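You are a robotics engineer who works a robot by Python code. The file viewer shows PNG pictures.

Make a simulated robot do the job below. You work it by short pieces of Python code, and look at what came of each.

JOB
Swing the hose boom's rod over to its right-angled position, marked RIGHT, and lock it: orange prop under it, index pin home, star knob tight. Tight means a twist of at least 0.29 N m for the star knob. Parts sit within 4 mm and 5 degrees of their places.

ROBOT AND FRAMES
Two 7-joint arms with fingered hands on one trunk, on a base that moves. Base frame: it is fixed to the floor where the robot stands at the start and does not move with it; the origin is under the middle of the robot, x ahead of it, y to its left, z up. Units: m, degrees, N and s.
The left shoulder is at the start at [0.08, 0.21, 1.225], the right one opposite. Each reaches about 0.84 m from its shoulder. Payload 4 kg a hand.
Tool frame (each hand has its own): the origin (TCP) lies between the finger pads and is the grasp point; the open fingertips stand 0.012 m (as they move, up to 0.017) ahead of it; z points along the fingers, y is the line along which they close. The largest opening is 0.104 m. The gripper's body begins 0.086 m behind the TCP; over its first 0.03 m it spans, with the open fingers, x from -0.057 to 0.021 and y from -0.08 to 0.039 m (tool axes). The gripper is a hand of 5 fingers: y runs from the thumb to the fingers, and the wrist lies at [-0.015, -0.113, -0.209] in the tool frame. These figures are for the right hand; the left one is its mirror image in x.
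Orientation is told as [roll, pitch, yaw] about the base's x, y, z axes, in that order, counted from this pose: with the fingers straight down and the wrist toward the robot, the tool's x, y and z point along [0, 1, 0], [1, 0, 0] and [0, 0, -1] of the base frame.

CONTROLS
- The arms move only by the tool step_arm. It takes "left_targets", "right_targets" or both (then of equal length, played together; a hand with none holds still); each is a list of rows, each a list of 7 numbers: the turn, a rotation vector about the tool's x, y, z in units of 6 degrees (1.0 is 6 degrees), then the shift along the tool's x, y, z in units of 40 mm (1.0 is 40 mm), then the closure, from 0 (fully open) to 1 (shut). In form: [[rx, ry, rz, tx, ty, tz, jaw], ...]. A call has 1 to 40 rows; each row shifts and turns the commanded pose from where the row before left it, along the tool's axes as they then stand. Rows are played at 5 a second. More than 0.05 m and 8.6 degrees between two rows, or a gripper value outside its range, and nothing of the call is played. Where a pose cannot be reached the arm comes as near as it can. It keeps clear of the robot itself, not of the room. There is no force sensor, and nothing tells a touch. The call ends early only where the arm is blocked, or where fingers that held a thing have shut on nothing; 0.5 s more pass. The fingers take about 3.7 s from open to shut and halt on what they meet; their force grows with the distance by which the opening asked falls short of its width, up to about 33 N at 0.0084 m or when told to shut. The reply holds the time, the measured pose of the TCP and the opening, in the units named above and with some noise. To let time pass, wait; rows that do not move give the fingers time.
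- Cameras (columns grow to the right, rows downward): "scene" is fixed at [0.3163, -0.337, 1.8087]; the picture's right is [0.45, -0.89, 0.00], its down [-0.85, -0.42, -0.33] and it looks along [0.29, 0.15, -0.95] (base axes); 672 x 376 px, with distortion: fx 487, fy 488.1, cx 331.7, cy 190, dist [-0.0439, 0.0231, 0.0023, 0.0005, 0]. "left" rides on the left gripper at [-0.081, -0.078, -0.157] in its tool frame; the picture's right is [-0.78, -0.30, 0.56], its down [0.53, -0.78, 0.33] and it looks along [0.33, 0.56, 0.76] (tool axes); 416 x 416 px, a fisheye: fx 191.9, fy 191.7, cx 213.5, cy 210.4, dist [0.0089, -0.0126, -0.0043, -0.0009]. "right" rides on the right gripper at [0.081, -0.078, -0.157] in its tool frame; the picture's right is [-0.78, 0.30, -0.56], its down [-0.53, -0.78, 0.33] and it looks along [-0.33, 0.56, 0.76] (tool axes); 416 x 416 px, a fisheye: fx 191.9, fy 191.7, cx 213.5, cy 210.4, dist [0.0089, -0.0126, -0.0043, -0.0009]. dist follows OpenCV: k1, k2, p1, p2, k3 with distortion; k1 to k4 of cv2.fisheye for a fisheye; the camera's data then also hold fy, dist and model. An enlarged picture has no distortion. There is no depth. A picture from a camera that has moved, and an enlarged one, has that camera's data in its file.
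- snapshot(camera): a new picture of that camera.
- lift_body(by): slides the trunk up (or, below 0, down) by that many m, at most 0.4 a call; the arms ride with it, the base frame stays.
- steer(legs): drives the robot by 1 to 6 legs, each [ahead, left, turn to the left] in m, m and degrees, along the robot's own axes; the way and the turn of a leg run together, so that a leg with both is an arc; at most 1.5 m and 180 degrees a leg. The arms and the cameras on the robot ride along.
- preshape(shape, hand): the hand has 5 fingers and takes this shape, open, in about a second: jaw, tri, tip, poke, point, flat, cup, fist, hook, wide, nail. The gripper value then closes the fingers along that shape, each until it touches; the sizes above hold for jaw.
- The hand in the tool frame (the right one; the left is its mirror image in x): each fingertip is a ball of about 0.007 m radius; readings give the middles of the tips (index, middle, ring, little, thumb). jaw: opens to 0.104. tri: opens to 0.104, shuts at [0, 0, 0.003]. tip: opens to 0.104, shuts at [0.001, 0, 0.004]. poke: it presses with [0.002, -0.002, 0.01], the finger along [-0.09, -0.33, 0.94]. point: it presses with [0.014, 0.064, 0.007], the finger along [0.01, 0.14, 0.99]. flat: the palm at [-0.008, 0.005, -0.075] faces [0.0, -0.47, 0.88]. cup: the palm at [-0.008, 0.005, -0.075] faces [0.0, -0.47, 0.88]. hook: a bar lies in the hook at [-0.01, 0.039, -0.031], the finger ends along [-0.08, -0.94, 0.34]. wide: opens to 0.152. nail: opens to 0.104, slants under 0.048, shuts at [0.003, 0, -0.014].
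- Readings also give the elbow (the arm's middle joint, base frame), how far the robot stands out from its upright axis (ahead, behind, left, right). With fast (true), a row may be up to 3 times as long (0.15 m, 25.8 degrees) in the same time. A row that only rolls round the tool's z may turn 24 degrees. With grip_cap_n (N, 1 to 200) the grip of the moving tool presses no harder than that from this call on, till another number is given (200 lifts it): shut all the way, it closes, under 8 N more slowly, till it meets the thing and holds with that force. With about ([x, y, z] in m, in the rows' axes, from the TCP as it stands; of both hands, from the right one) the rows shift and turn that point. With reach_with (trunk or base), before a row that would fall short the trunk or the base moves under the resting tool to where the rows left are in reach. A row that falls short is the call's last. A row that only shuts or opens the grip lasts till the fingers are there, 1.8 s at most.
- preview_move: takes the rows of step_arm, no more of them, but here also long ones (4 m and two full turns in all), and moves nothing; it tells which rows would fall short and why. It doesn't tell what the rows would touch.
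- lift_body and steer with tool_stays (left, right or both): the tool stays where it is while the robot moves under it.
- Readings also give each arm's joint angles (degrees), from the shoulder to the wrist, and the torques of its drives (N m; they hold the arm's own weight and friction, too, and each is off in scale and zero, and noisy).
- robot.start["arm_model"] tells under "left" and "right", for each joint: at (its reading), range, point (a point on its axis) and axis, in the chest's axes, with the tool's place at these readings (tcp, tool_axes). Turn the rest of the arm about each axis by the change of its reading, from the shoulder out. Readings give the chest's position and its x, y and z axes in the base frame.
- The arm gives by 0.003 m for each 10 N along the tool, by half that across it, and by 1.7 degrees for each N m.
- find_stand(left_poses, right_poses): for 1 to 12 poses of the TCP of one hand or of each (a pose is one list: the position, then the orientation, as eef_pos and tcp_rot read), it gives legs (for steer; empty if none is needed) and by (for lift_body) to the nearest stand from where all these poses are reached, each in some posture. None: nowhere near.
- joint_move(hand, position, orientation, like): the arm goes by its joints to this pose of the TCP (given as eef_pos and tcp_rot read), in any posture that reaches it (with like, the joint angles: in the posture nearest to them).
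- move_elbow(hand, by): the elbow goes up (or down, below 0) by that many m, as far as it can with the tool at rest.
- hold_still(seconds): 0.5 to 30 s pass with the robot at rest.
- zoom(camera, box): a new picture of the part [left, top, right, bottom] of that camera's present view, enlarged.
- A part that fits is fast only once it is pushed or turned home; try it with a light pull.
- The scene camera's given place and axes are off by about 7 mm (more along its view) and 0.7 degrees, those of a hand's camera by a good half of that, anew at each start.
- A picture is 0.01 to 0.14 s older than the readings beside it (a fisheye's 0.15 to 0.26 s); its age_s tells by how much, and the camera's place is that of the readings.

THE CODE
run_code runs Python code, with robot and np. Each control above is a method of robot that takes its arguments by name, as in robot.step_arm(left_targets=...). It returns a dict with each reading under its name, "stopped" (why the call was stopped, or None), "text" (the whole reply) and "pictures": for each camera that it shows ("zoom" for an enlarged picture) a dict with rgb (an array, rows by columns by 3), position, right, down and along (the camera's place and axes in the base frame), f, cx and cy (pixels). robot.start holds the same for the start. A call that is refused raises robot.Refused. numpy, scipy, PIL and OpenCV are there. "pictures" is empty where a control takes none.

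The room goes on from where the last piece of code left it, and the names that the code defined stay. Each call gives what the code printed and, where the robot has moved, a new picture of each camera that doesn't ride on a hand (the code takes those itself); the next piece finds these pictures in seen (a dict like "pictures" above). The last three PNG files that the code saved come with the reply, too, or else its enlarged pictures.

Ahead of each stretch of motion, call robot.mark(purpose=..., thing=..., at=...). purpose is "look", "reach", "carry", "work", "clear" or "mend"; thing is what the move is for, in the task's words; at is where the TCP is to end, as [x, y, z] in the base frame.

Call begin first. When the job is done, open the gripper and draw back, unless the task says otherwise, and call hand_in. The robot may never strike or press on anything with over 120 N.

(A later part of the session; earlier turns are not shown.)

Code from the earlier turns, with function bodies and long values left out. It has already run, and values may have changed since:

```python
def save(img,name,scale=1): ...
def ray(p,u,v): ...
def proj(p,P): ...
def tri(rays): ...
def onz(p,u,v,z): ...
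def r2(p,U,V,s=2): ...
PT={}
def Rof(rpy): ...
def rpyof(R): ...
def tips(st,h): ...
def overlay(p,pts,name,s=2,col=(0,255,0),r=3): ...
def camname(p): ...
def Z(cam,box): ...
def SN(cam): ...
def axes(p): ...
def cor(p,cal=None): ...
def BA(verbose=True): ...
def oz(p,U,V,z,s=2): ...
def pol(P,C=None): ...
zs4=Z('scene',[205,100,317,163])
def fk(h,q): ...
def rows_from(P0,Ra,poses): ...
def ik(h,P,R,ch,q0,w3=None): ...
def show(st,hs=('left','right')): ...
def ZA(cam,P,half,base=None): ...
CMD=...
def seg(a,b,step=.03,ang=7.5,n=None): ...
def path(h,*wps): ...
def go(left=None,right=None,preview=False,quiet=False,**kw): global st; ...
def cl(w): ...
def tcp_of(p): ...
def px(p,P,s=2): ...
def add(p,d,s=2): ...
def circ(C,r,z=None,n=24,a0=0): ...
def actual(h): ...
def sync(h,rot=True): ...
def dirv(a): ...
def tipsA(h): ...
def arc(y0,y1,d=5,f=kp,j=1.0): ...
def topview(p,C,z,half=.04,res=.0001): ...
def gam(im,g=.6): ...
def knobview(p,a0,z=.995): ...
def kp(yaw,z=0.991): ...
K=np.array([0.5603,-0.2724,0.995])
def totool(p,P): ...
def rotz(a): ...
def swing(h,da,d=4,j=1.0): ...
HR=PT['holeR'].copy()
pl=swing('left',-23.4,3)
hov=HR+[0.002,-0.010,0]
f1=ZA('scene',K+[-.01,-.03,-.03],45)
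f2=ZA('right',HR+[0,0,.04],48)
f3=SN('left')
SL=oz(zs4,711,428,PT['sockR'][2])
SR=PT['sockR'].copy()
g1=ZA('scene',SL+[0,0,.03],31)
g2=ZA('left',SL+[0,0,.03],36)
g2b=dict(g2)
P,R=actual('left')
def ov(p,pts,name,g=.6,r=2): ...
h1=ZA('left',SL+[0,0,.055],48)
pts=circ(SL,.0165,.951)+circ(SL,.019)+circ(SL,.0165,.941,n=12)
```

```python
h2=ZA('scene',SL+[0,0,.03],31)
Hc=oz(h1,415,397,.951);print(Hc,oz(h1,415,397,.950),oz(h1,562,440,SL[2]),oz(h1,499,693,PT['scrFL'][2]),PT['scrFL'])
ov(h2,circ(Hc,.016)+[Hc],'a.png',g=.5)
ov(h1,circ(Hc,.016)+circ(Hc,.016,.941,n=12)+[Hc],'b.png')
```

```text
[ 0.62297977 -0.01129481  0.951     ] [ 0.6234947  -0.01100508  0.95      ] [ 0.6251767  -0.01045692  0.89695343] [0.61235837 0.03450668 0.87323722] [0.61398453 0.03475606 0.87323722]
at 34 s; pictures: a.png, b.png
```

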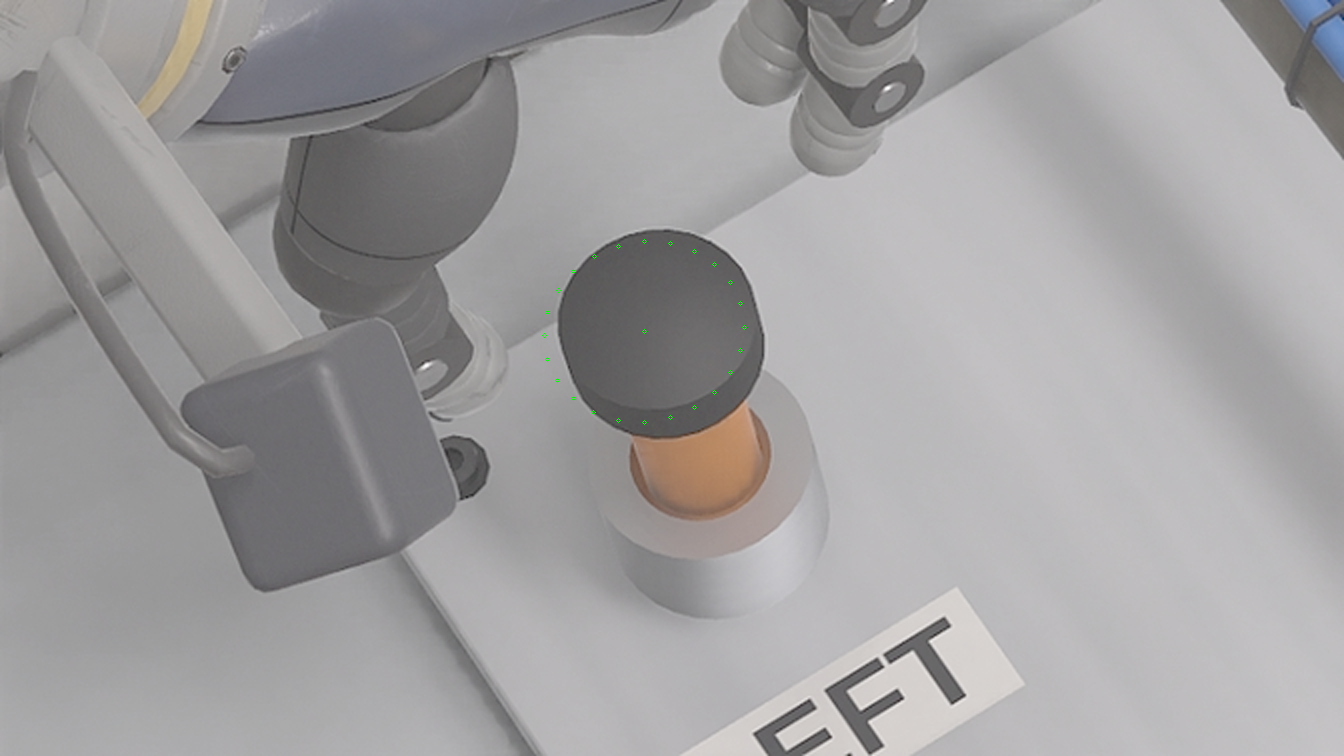

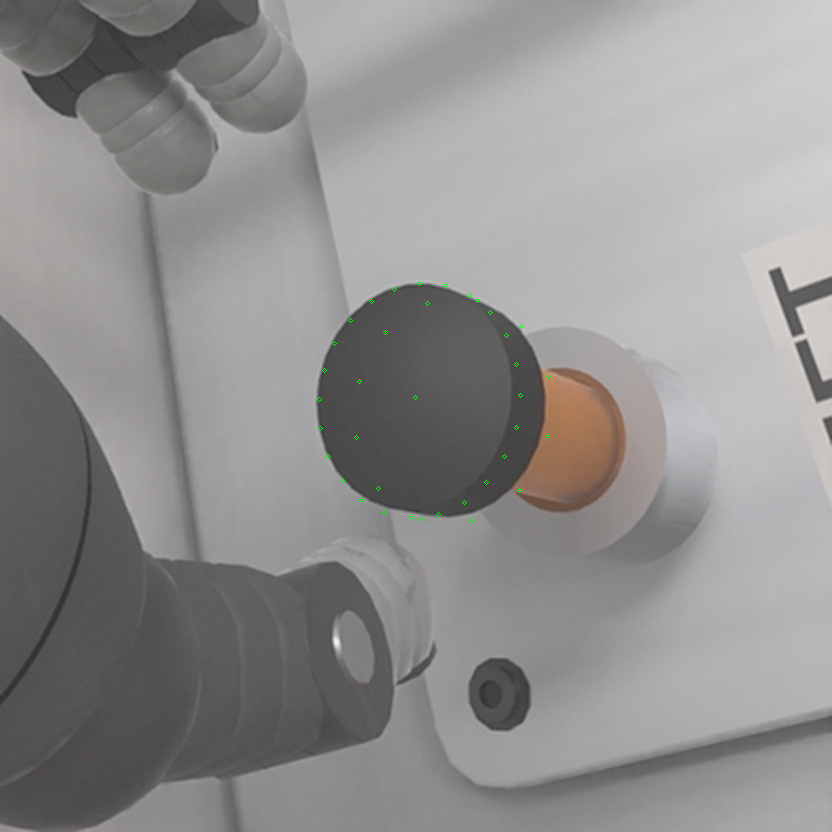

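```python
for z in(.947,.949,.951): print(oz(h2,657,319,z))
sync('left')
tg=np.array([.625,-.0105,.948])-.0005*dirv(-20)
go(left=path('left',(tg,-20,cl(.048),dict(n=3))))
P,R=actual('left');print(P.round(4),rpyof(R).round(2))
h3=ZA('left',SL+[0,0,.045],42);ov(h3,circ(SL,.016,.949)+circ(SL,.019)+list(tipsA('left')),'a.png')
h4=ZA('scene',SL+[0,0,.03],31);ov(h4,circ(SL,.016,.949)+list(tipsA('left')),'b.png')
h5=ZA('right',SL+[0,0,.04],16);ov(h5,circ(SL,.016,.949)+list(tipsA('left')),'c.png')
```

```text
[ 0.62726904 -0.01059621  0.947     ]
[ 0.62653621 -0.01135616  0.949     ]
[ 0.62580338 -0.01211612  0.951     ]
t 34.6 stopped None
left [0.6221, -0.0096, 0.948] [0.1, 0.0, -20.3] w 0.048 
  q [-6.0, 24.6, 25.6, 110.1, -3.9, -95.6, -12.4] 
  tau [0.02, 9.24, 0.16, 3.69, 0.29, 0.92, -0.06] elbow [0.308, 0.0542, 0.9475] 
  tips [[-0.0087, 0.0308, 0.0045], [0.009, 0.0307, 0.003], [0.0242, -0.007, -0.0551], [0.0355, -0.0077, -0.0606], [-0.0001, -0.0318, 0.0028]]
left err mm [-2.4  0.7  0. ] rot [ 0.09 -0.03 -0.3 ]
[ 0.6226 -0.0102  0.9475] [ -0.06   0.   -20.3 ]
at 35 s; pictures: scene, a.png, b.png, c.png
```

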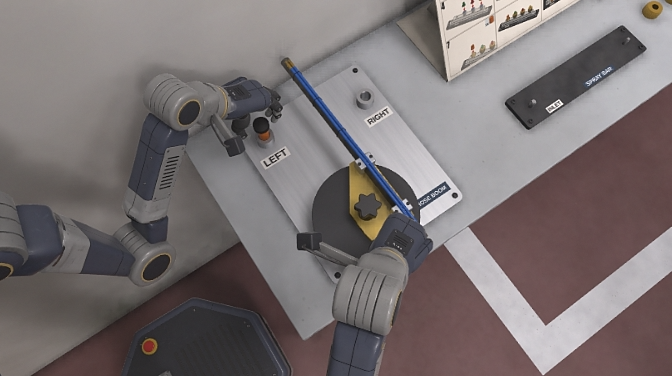

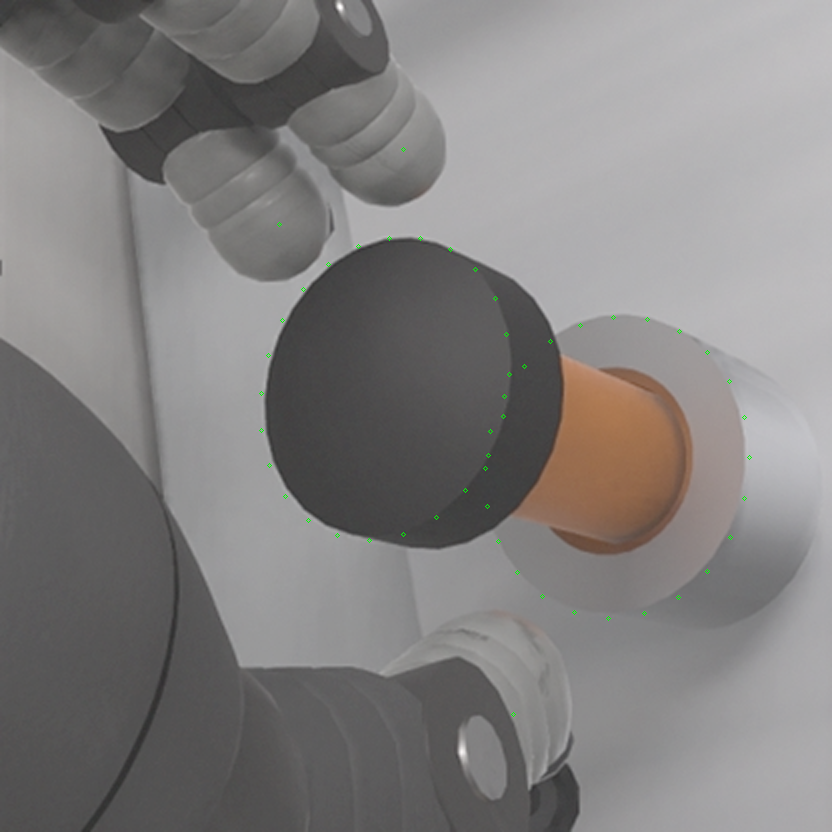

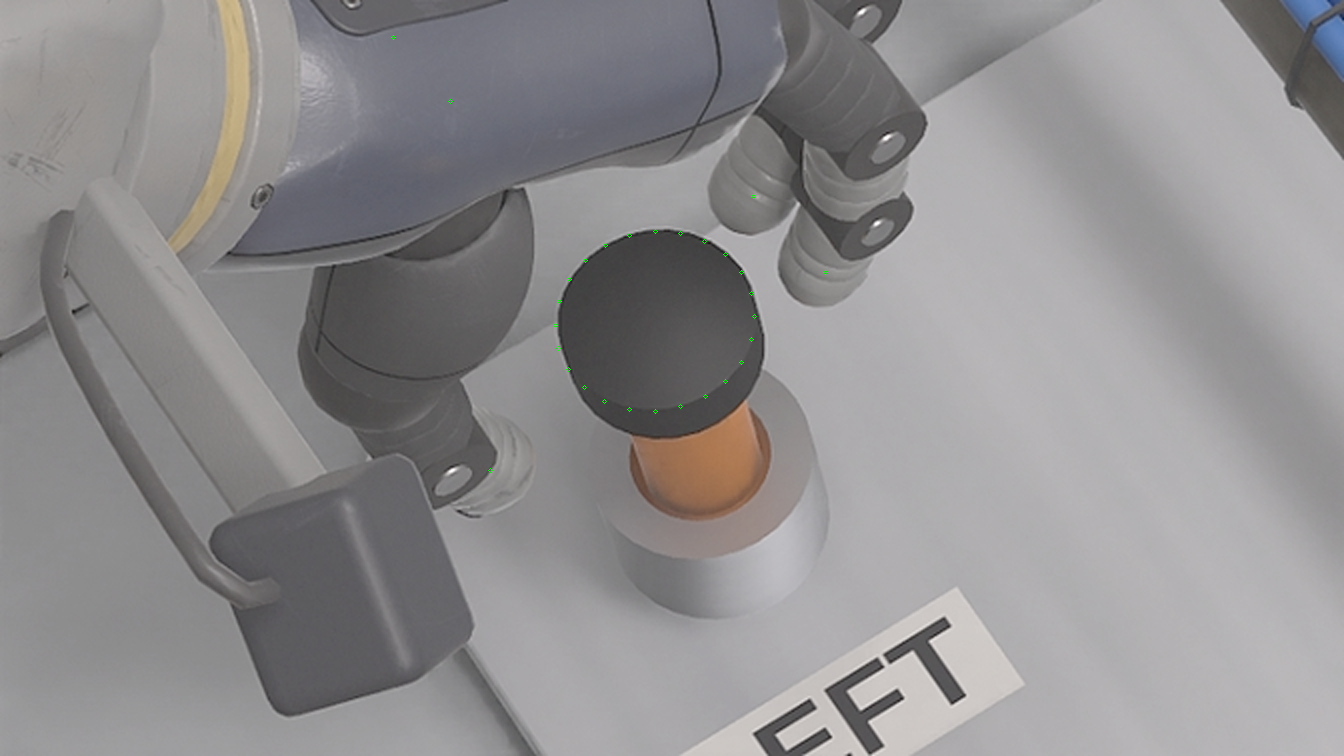

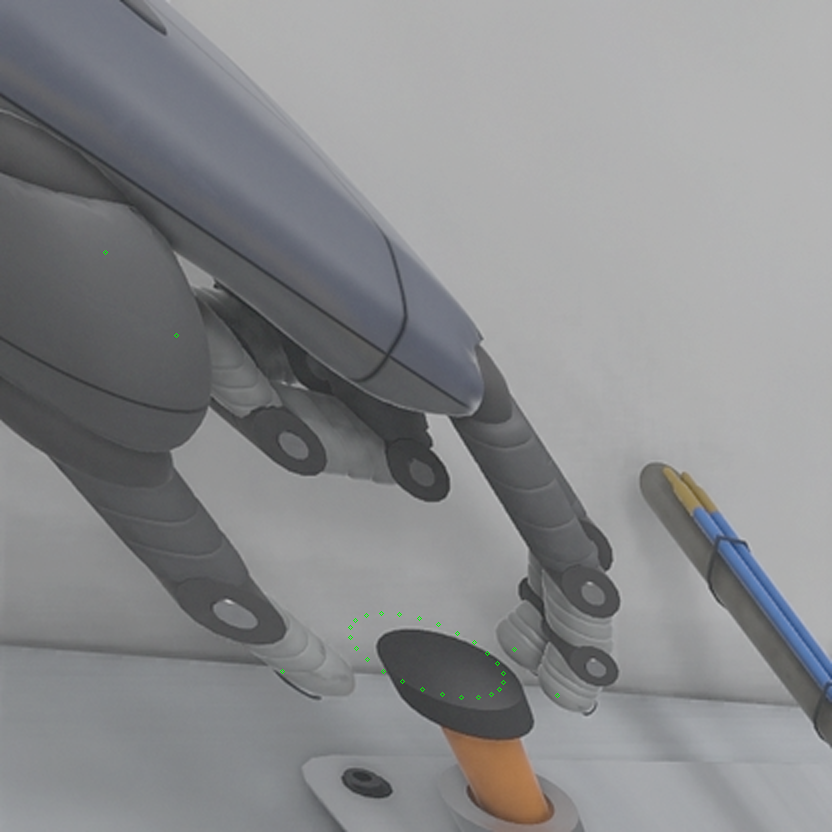

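```python
sync('left',False)
go(left=path('left',(CMD['left'][0]+[.0023,-.0007,0],None,cl(.041)),(None,None,1.0)),grip_cap_n=14)
P,R=actual('left');print(P.round(4),rpyof(R).round(2))
h6=ZA('left',SL+[0,0,.045],42);ov(h6,circ(SL,.016,.949)+circ(SL,.019)+list(tipsA('left')),'a.png')
h7=ZA('scene',SL+[0,0,.03],31);ov(h7,circ(SL,.016,.949)+list(tipsA('left')),'b.png')
```

```text
t 37.3 stopped None
left [0.6248, -0.0094, 0.9491] [0.1, -0.1, -20.3] w 0.0232 
  q [-5.8, 24.9, 25.6, 109.9, -3.8, -95.6, -12.6] 
  tau [0.15, 8.04, 0.42, 4.31, 0.2, 0.64, -0.07] elbow [0.3108, 0.0528, 0.9464] 
  tips [[-0.009, 0.0187, 0.0036], [0.0082, 0.0208, 0.0046], [0.0248, -0.0067, -0.0649], [0.0368, -0.0063, -0.0707], [-0.0001, -0.0207, 0.0028]]
left err mm [-0.1  1.5  1.6] rot [ 0.06 -0.13 -0.3 ]
[ 0.6245 -0.0092  0.9476] [-2.000e-02 -5.000e-02 -2.029e+01]
at 37 s; pictures: scene, a.png, b.png
```

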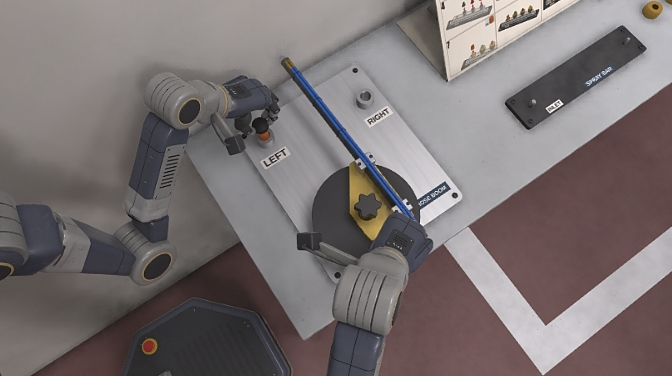

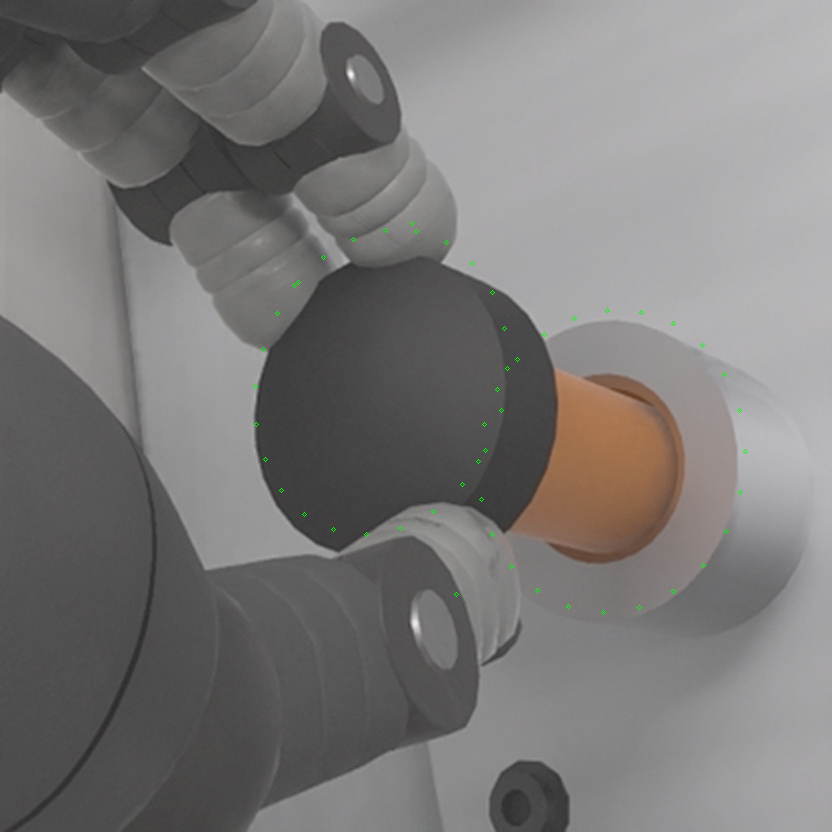

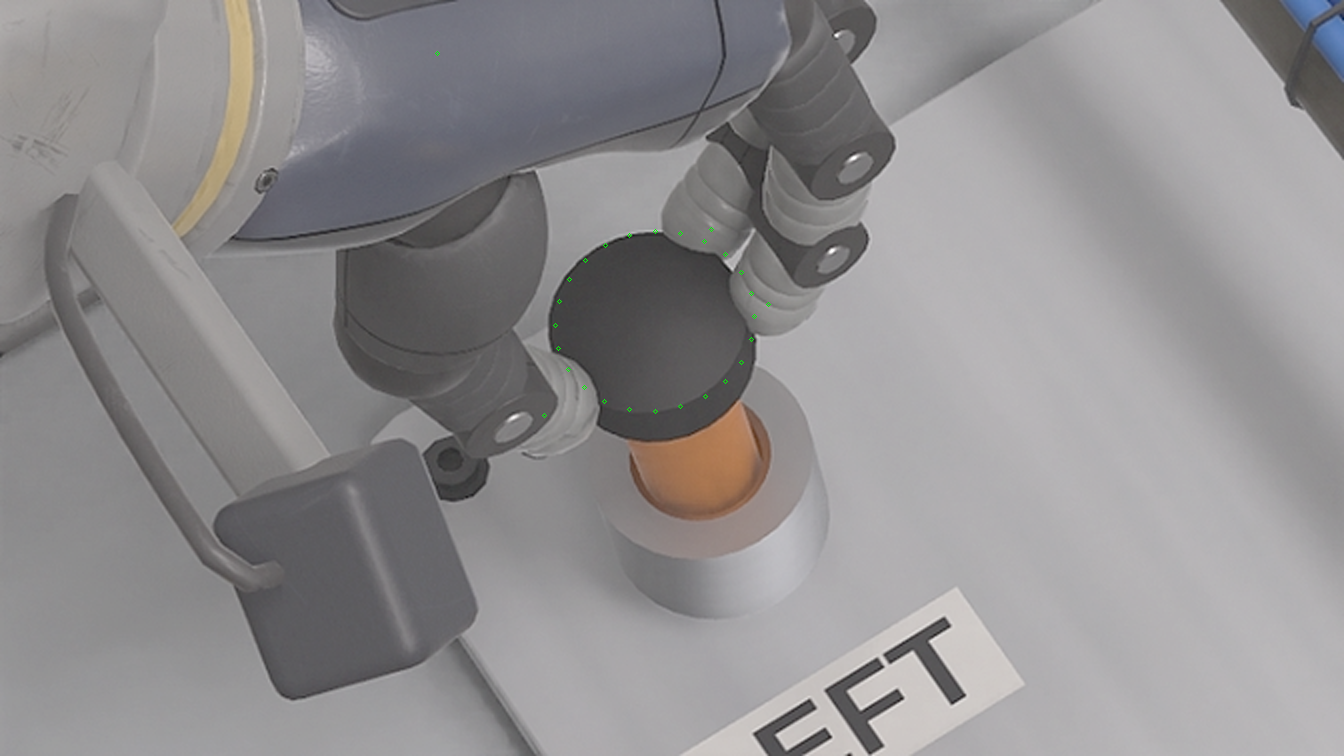

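```python
PG=CMD['left'][0].copy()
robot.mark(purpose="carry",thing="orange prop",at=[SR[0],SR[1],0.948])
go(left=path('left',(PG+[.0005,-.0003,.008],None,None,dict(n=2)),(PG+[.0005,-.0003,.042],None,None,dict(n=5))))
P,R=actual('left');print(P.round(4),rpyof(R).round(2))
i1=ZA('left',SL+[0,0,.065],42);ov(i1,circ(SL,.019)+list(tipsA('left')),'a.png')
i2=ZA('scene',SL+[0,0,.05],31);ov(i2,list(tipsA('left')),'b.png')
i3=ZA('right',SL+[0,0,.05],22);ov(i3,[],'c.png')
```

```text
STOPPED t: 38.7
left_eef_pos: [0.6251, -0.0096, 0.9798]
left_tcp_rot: [0.1, -0.1, -20.3]
left_width: 0.0049
left_shape: tri
left_fingertips: [[-0.009, 0.0097, 0.0031], [0.0094, 0.0095, 0.0041], [0.0247, -0.0069, -0.0563], [0.0356, -0.0087, -0.0626], [0.0002, -0.0092, 0.0034]]
left_joint angles: [-4.8, 30.2, 24.4, 110.9, -5.8, -101.5, -13.5]
left_joint torques: [-0.17, 9.47, 0.17, 3.45, 0.21, 0.76, -0.05]
left_elbow: [0.3335, 0.0441, 0.9571]
right_eef_pos: [0.4998, -0.3326, 1.023]
right_tcp_rot: [0.0, 0.4, -4.8]
right_width: 0.0128
right_shape: tri
right_fingertips: [[0.0083, 0.014, 0.004], [-0.0086, 0.0121, 0.0035], [-0.0255, -0.0038, -0.0648], [-0.0374, -0.0049, -0.0706], [-0.0002, -0.0145, 0.0036]]
right_joint angles: [15.5, 54.8, -44.7, 93.1, 33.9, -92.7, 16.7]
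right_joint torques: [-0.7, 12.85, 3.43, 4.27, -0.03, 0.72, 0.03]
right_elbow: [0.1679, -0.4152, 1.0363]
left joints allow a turn about the tool's z of: [200.0, -200.0]
trunk travel left (down, up): [-0.6, 0.24]
robot x, y, heading: [0.0506, -0.012, -30.7]
stands out: [0.602, 0.27, 0.361, 0.356]
chest position: [0.0535, -0.0152, 1.2252]
chest axes: [[0.8613, -0.5081, -0.0028], [0.5081, 0.8613, -0.0001], [0.0025, -0.0013, 1.0]]
stopped in row 6 (left hand): the held thing left the tool; the commanded pose is now the measured one
t 38.7 stopped stopped in row 6 (left hand): the held thing left the tool; the commanded pose is now the measured one
left [0.6251, -0.0096, 0.9798] [0.1, -0.1, -20.3] w 0.0049 
  q [-4.8, 30.2, 24.4, 110.9, -5.8, -101.5, -13.5] 
  tau [-0.17, 9.47, 0.17, 3.45, 0.21, 0.76, -0.05] elbow [0.3335, 0.0441, 0.9571] 
  tips [[-0.009, 0.0097, 0.0031], [0.0094, 0.0095, 0.0041], [0.0247, -0.0069, -0.0563], [0.0356, -0.0087, -0.0626], [0.0002, -0.0092, 0.0034]]
left err mm [-0.3  1.6 -9.7] rot [ 0.06 -0.13 -0.3 ]
[ 0.6253 -0.0095  0.9807] [  0.08  -0.08 -20.27]
at 39 s; pictures: scene, a.png, b.png, c.png
```

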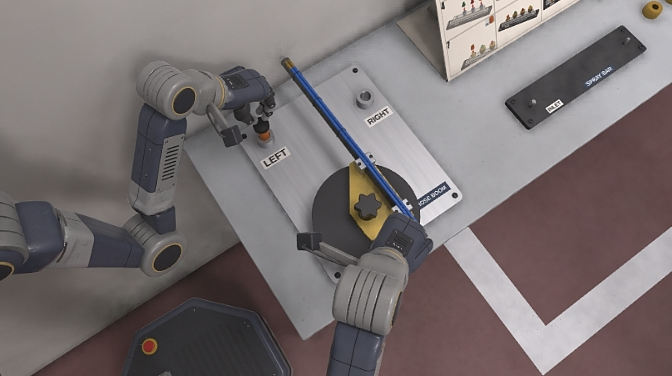

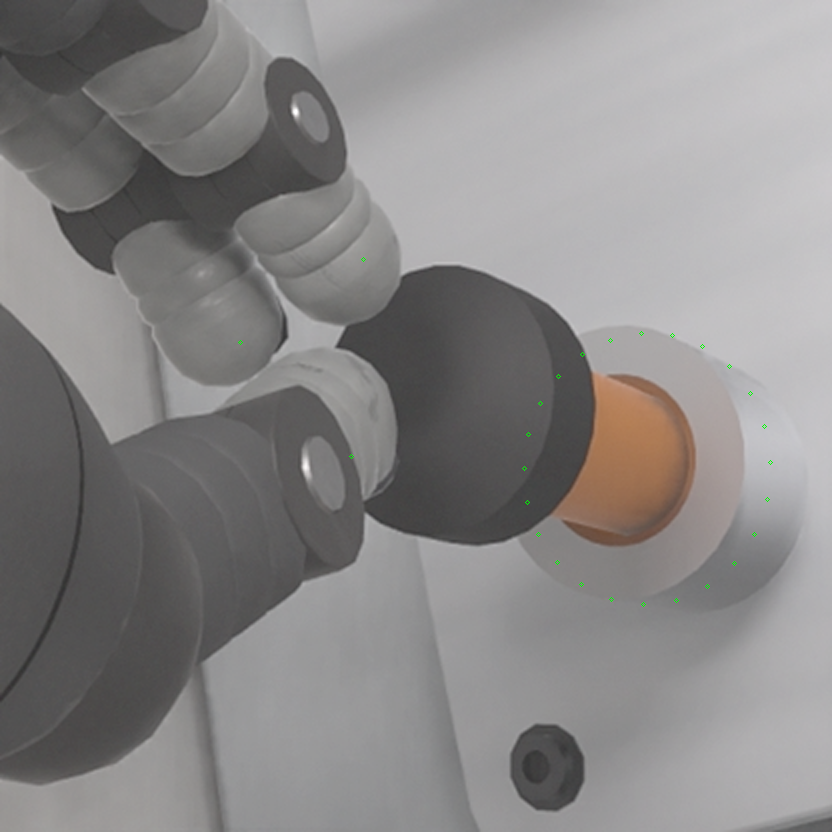

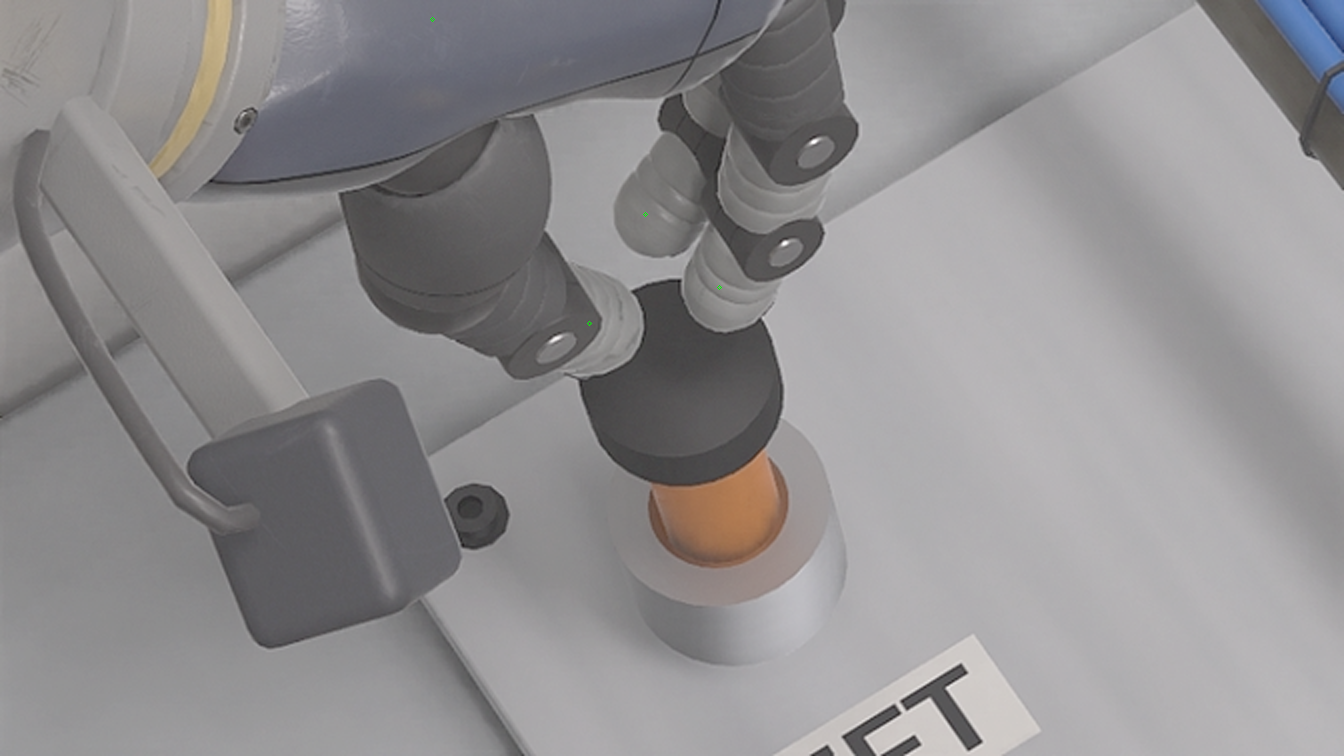

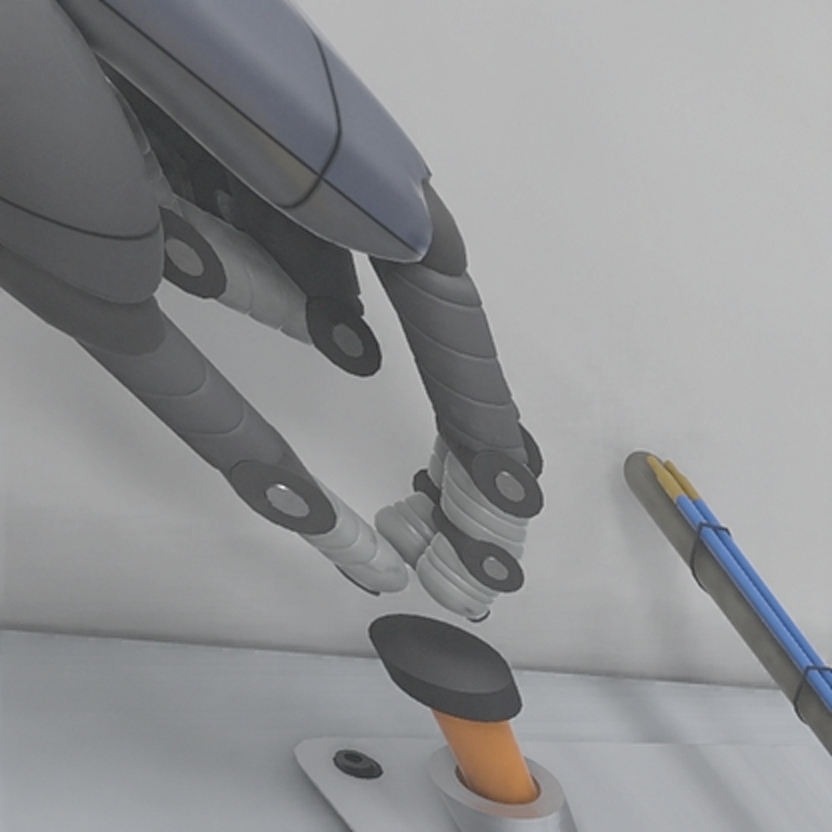

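```python
sync('left');CMD['left'][2]=1.0
tg=np.array([.6258,-.0112,.931])
robot.mark(purpose="mend",thing="orange prop",at=list(tg))
go(left=path('left',(None,None,cl(.052)),(tg,-20,None,dict(n=4))))
P,R=actual('left');print(P.round(4),rpyof(R).round(2))
h3=ZA('left',SL+[0,0,.035],46);ov(h3,circ(SL,.016,.949)+circ(SL,.019)+list(tipsA('left')),'a.png')
h4=ZA('scene',SL+[0,0,.03],31);ov(h4,circ(SL,.016,.949)+list(tipsA('left')),'b.png')
h5=ZA('right',SL+[0,0,.03],16);ov(h5,[],'c.png')
```

```text
t 41.0 stopped None
left [0.6251, -0.0124, 0.9311] [0.1, 0.0, -20.3] w 0.0504 
  q [-6.4, 22.2, 25.4, 108.5, -3.1, -91.9, -11.3] 
  tau [-0.28, 8.39, 0.32, 4.72, 0.25, 0.84, 0.0] elbow [0.2976, 0.0624, 0.9408] 
  tips [[-0.0093, 0.0329, 0.004], [0.0084, 0.0332, 0.0036], [0.0252, -0.007, -0.0546], [0.0362, -0.009, -0.0618], [-0.0006, -0.0343, 0.0028]]
left err mm [-0.7 -1.2  0.1] rot [ 0.09 -0.03 -0.3 ]
[ 0.6255 -0.0119  0.929 ] [  0.03   0.13 -20.27]
at 41 s; pictures: scene, a.png, b.png, c.png
```

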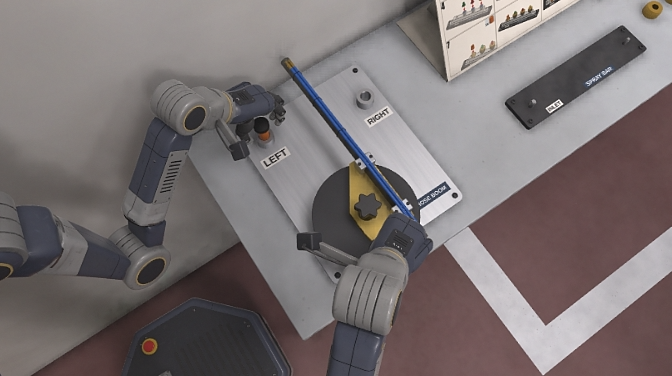

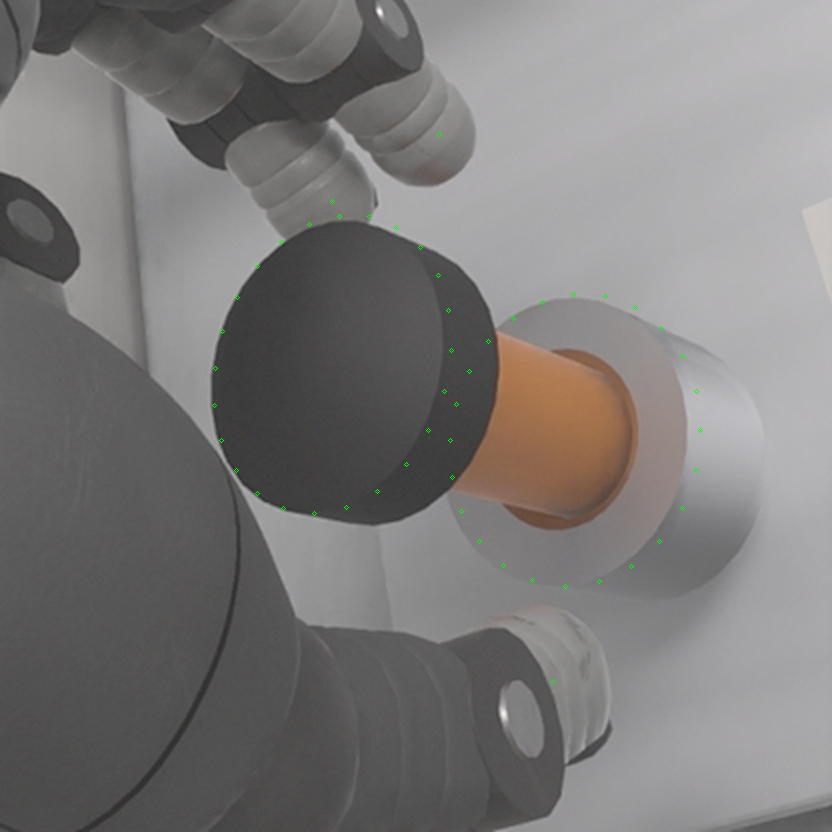

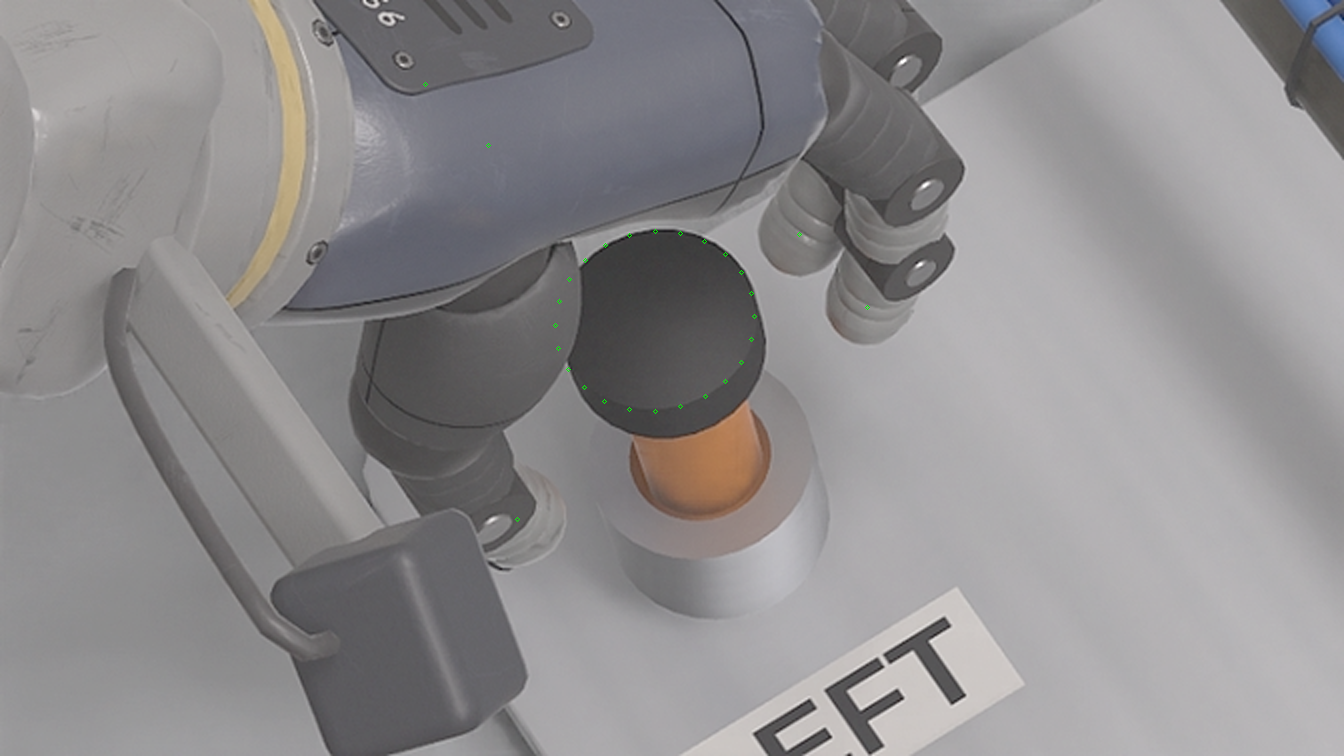

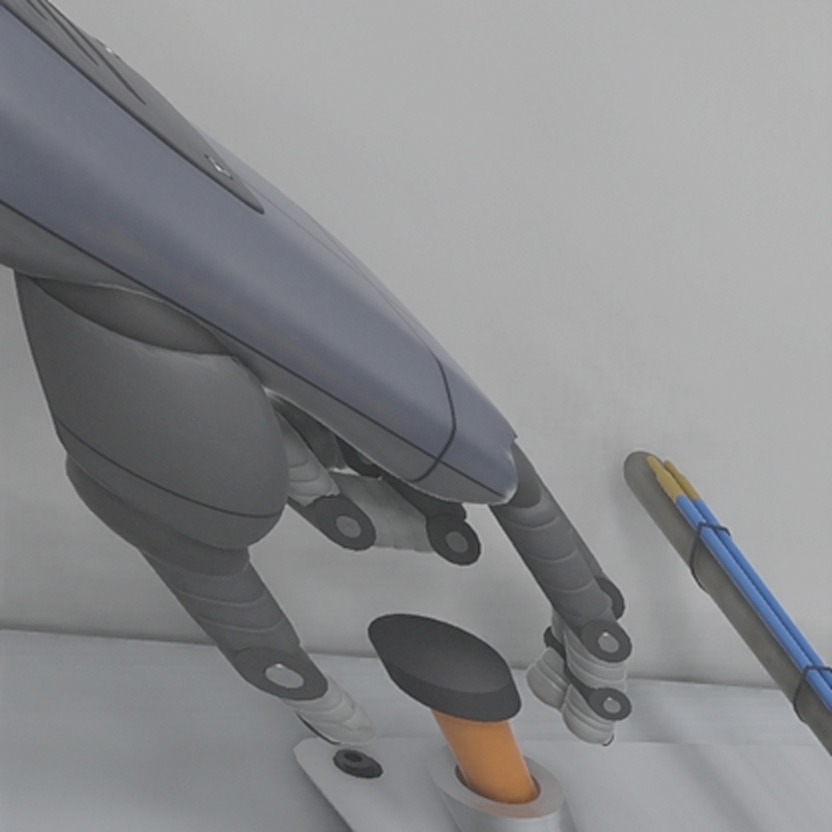

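```python
def shift(h,d): return CMD[h][0]+CMD[h][1]@np.array(d,float)
go(left=path('left',(shift('left',[.0023,.0003,0]),None,cl(.032)),(None,None,1.0)),grip_cap_n=18)
P,R=actual('left');print(P.round(4),rpyof(R).round(2))
h6=ZA('left',SL+[0,0,.035],46);ov(h6,circ(SL,.016,.949)+circ(SL,.019)+list(tipsA('left')),'a.png')
h7=ZA('scene',SL+[0,0,.03],31);ov(h7,circ(SL,.016,.949)+list(tipsA('left')),'b.png')
h5=ZA('right',SL+[0,0,.03],16);ov(h5,[],'c.png')
```

```text
t 43.1 stopped None
left [0.627, -0.0095, 0.9308] [0.0, -0.2, -20.3] w 0.0154 
  q [-5.9, 22.1, 25.6, 108.5, -2.8, -91.6, -11.9] 
  tau [-0.32, 7.69, 0.22, 4.5, 0.35, 0.58, 0.0] elbow [0.3013, 0.0617, 0.9399] 
  tips [[-0.0094, 0.0149, 0.0033], [0.0092, 0.0117, 0.0029], [0.0254, -0.0072, -0.0603], [0.0356, -0.0075, -0.0658], [-0.0017, -0.0126, 0.002]]
left err mm [ 0.1 -0.4 -0.2] rot [-0.07 -0.19 -0.3 ]
[ 0.6268 -0.011   0.9294] [ 2.000e-02 -8.000e-02 -2.025e+01]
at 43 s; pictures: scene, a.png, b.png, c.png
```

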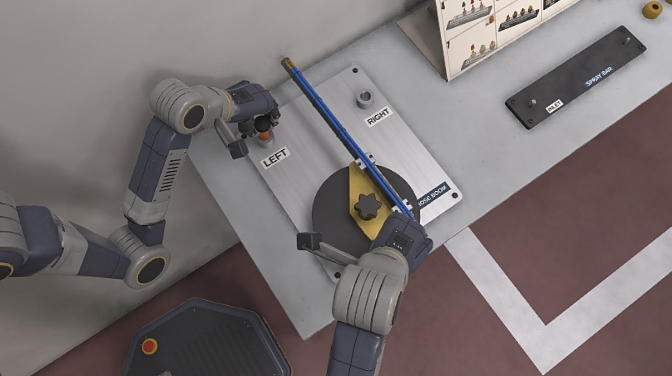

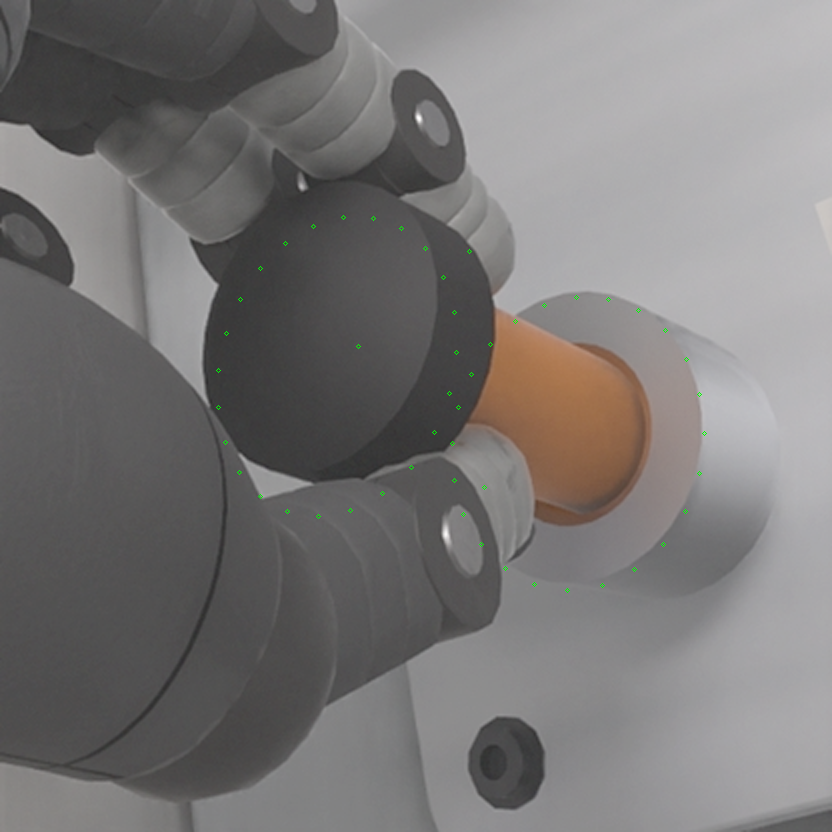

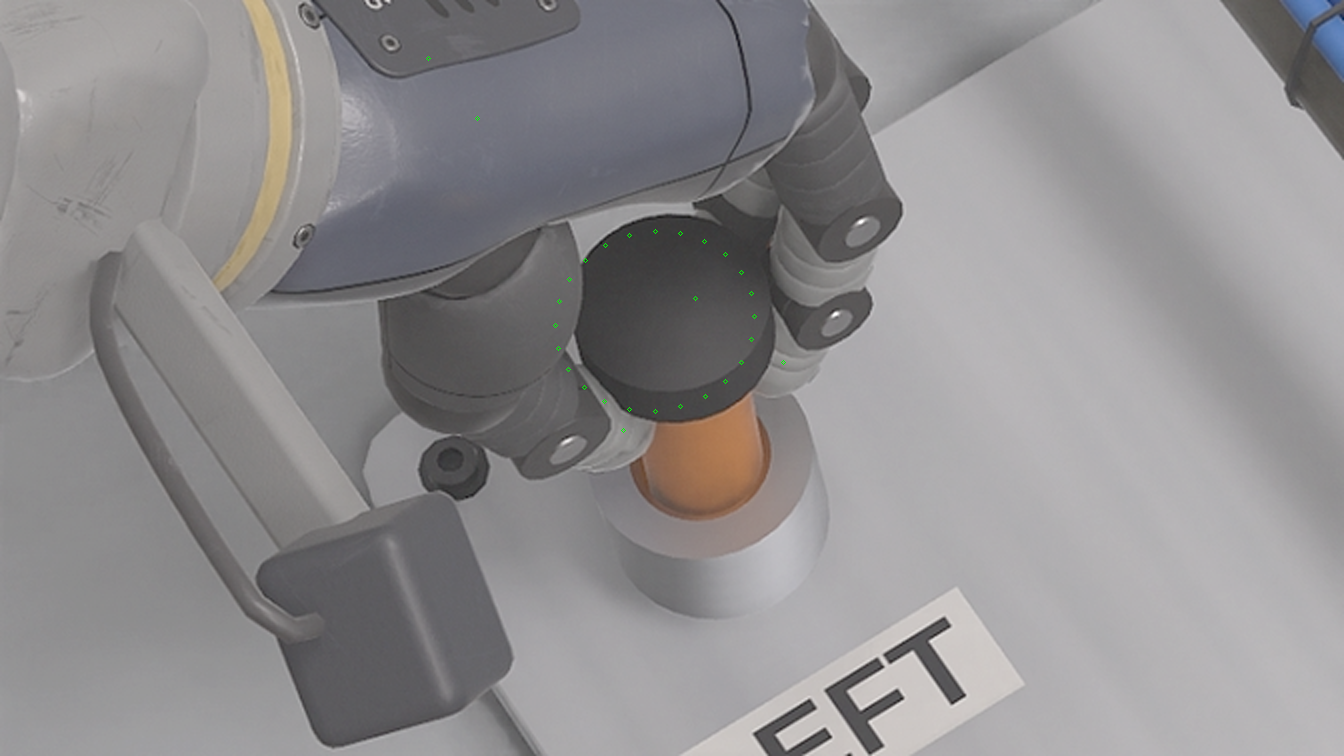

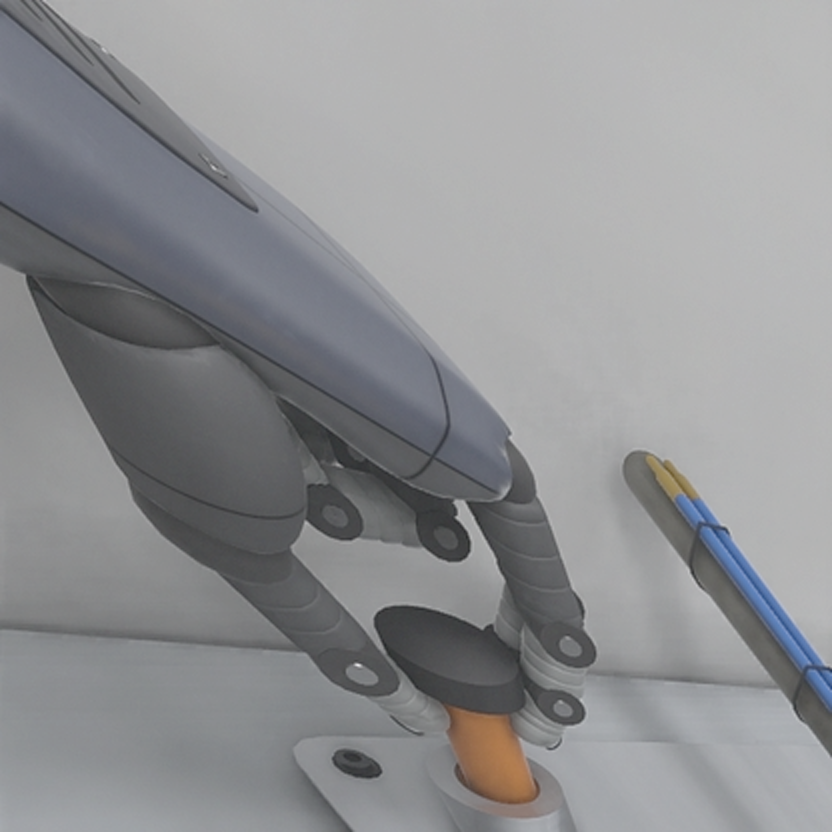

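```python
PG=CMD['left'][0].copy()
robot.mark(purpose="carry",thing="orange prop",at=[SR[0],SR[1],0.930])
go(left=path('left',(PG+[0,0,.010],None,None,dict(n=4))))
P,R=actual('left');print(P.round(4),rpyof(R).round(2))
i1=ZA('left',SL+[0,0,.04],46);ov(i1,circ(SL,.019),'a.png')
i3=ZA('right',SL+[0,0,.03],16);ov(i3,[],'c.png')
```

```text
t 44.3 stopped None
left [0.6293, -0.0093, 0.94] [0.0, -0.1, -20.3] w 0.0156 
  q [-5.6, 23.7, 25.3, 108.9, -3.4, -93.5, -12.2] 
  tau [-0.34, 9.06, 0.02, 4.55, 0.38, 0.62, 0.05] elbow [0.3075, 0.0595, 0.9439] 
  tips [[-0.0094, 0.0149, 0.0033], [0.0092, 0.0117, 0.0029], [0.0248, -0.0049, -0.0644], [0.0371, -0.0056, -0.0704], [0.0003, -0.0135, 0.0022]]
left err mm [ 2.4 -0.2 -1. ] rot [-0.03 -0.09 -0.3 ]
[ 0.628  -0.0111  0.9394] [  0.05  -0.1  -20.34]
at 44 s; pictures: scene, a.png, c.png
```

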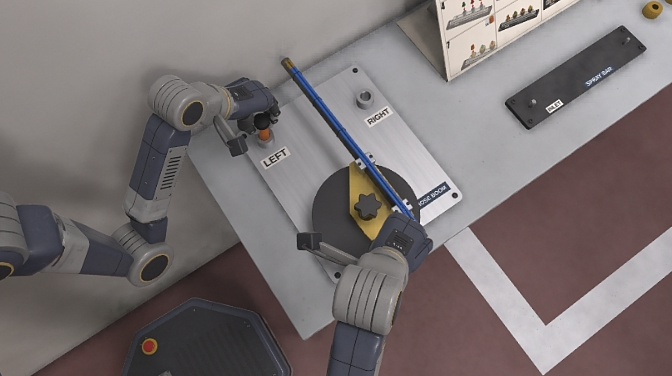

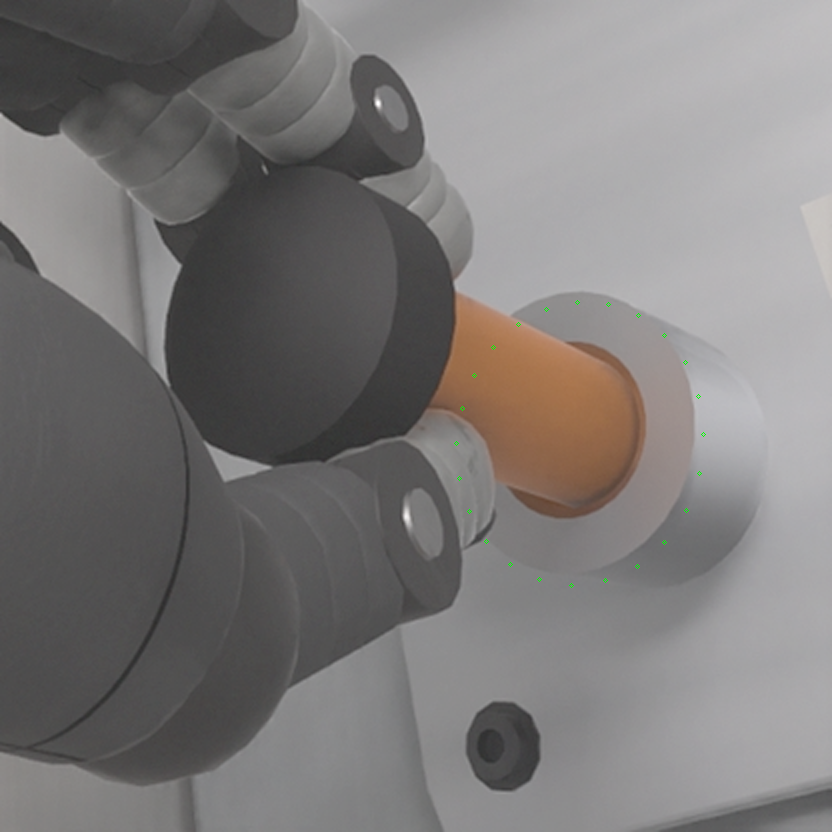

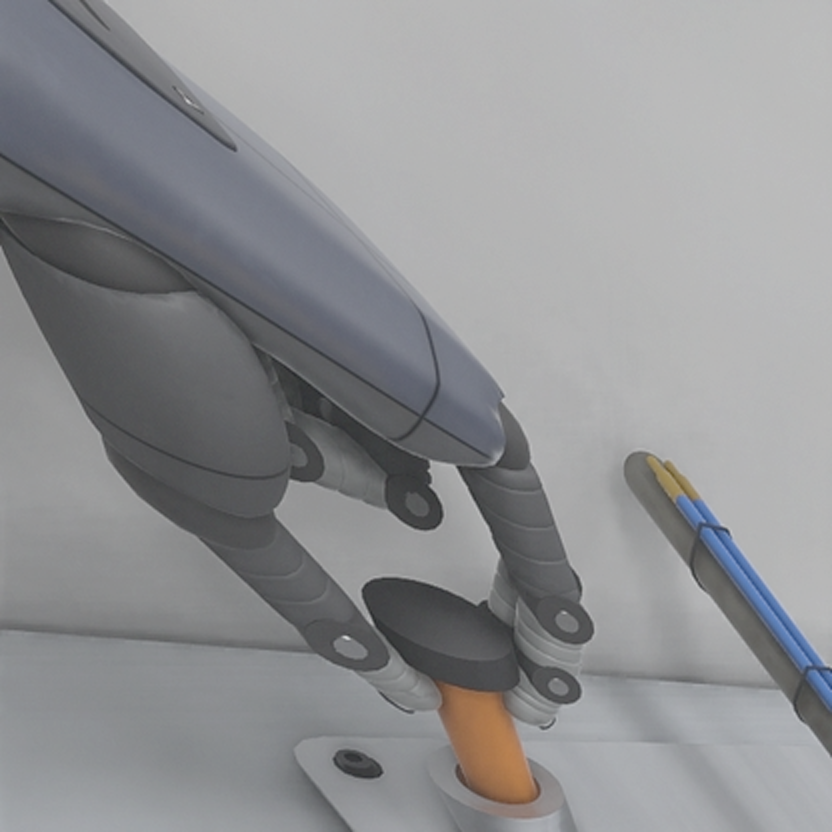

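```python
go(left=path('left',(PG+[0,0,.040],None,None,dict(n=6))))
P,R=actual('left');print(P.round(4),rpyof(R).round(2))
i1=ZA('left',SL+[0,0,.06],48);ov(i1,circ(SL,.019),'a.png')
i2=ZA('scene',SL+[0,0,.05],31);ov(i2,[],'b.png')
i3=ZA('right',SL+[0,0,.04],16);ov(i3,[],'c.png')
```

```text
t 45.9 stopped None
left [0.6269, -0.0104, 0.9694] [0.0, -0.1, -20.3] w 0.0149 
  q [-4.7, 28.5, 24.3, 110.4, -5.1, -99.6, -13.0] 
  tau [-0.36, 9.86, 0.03, 3.78, 0.19, 0.78, 0.04] elbow [0.3266, 0.045, 0.9556] 
  tips [[-0.0079, 0.0133, 0.0041], [0.0092, 0.0117, 0.0029], [0.0253, -0.004, -0.0646], [0.0365, -0.0049, -0.0708], [0.0003, -0.0135, 0.0022]]
left err mm [ 0.  -1.3 -1.6] rot [-0.03 -0.09 -0.3 ]
[ 0.6262 -0.011   0.9687] [ 0.000e+00  2.000e-02 -2.026e+01]
at 46 s; pictures: scene, a.png, b.png, c.png
```

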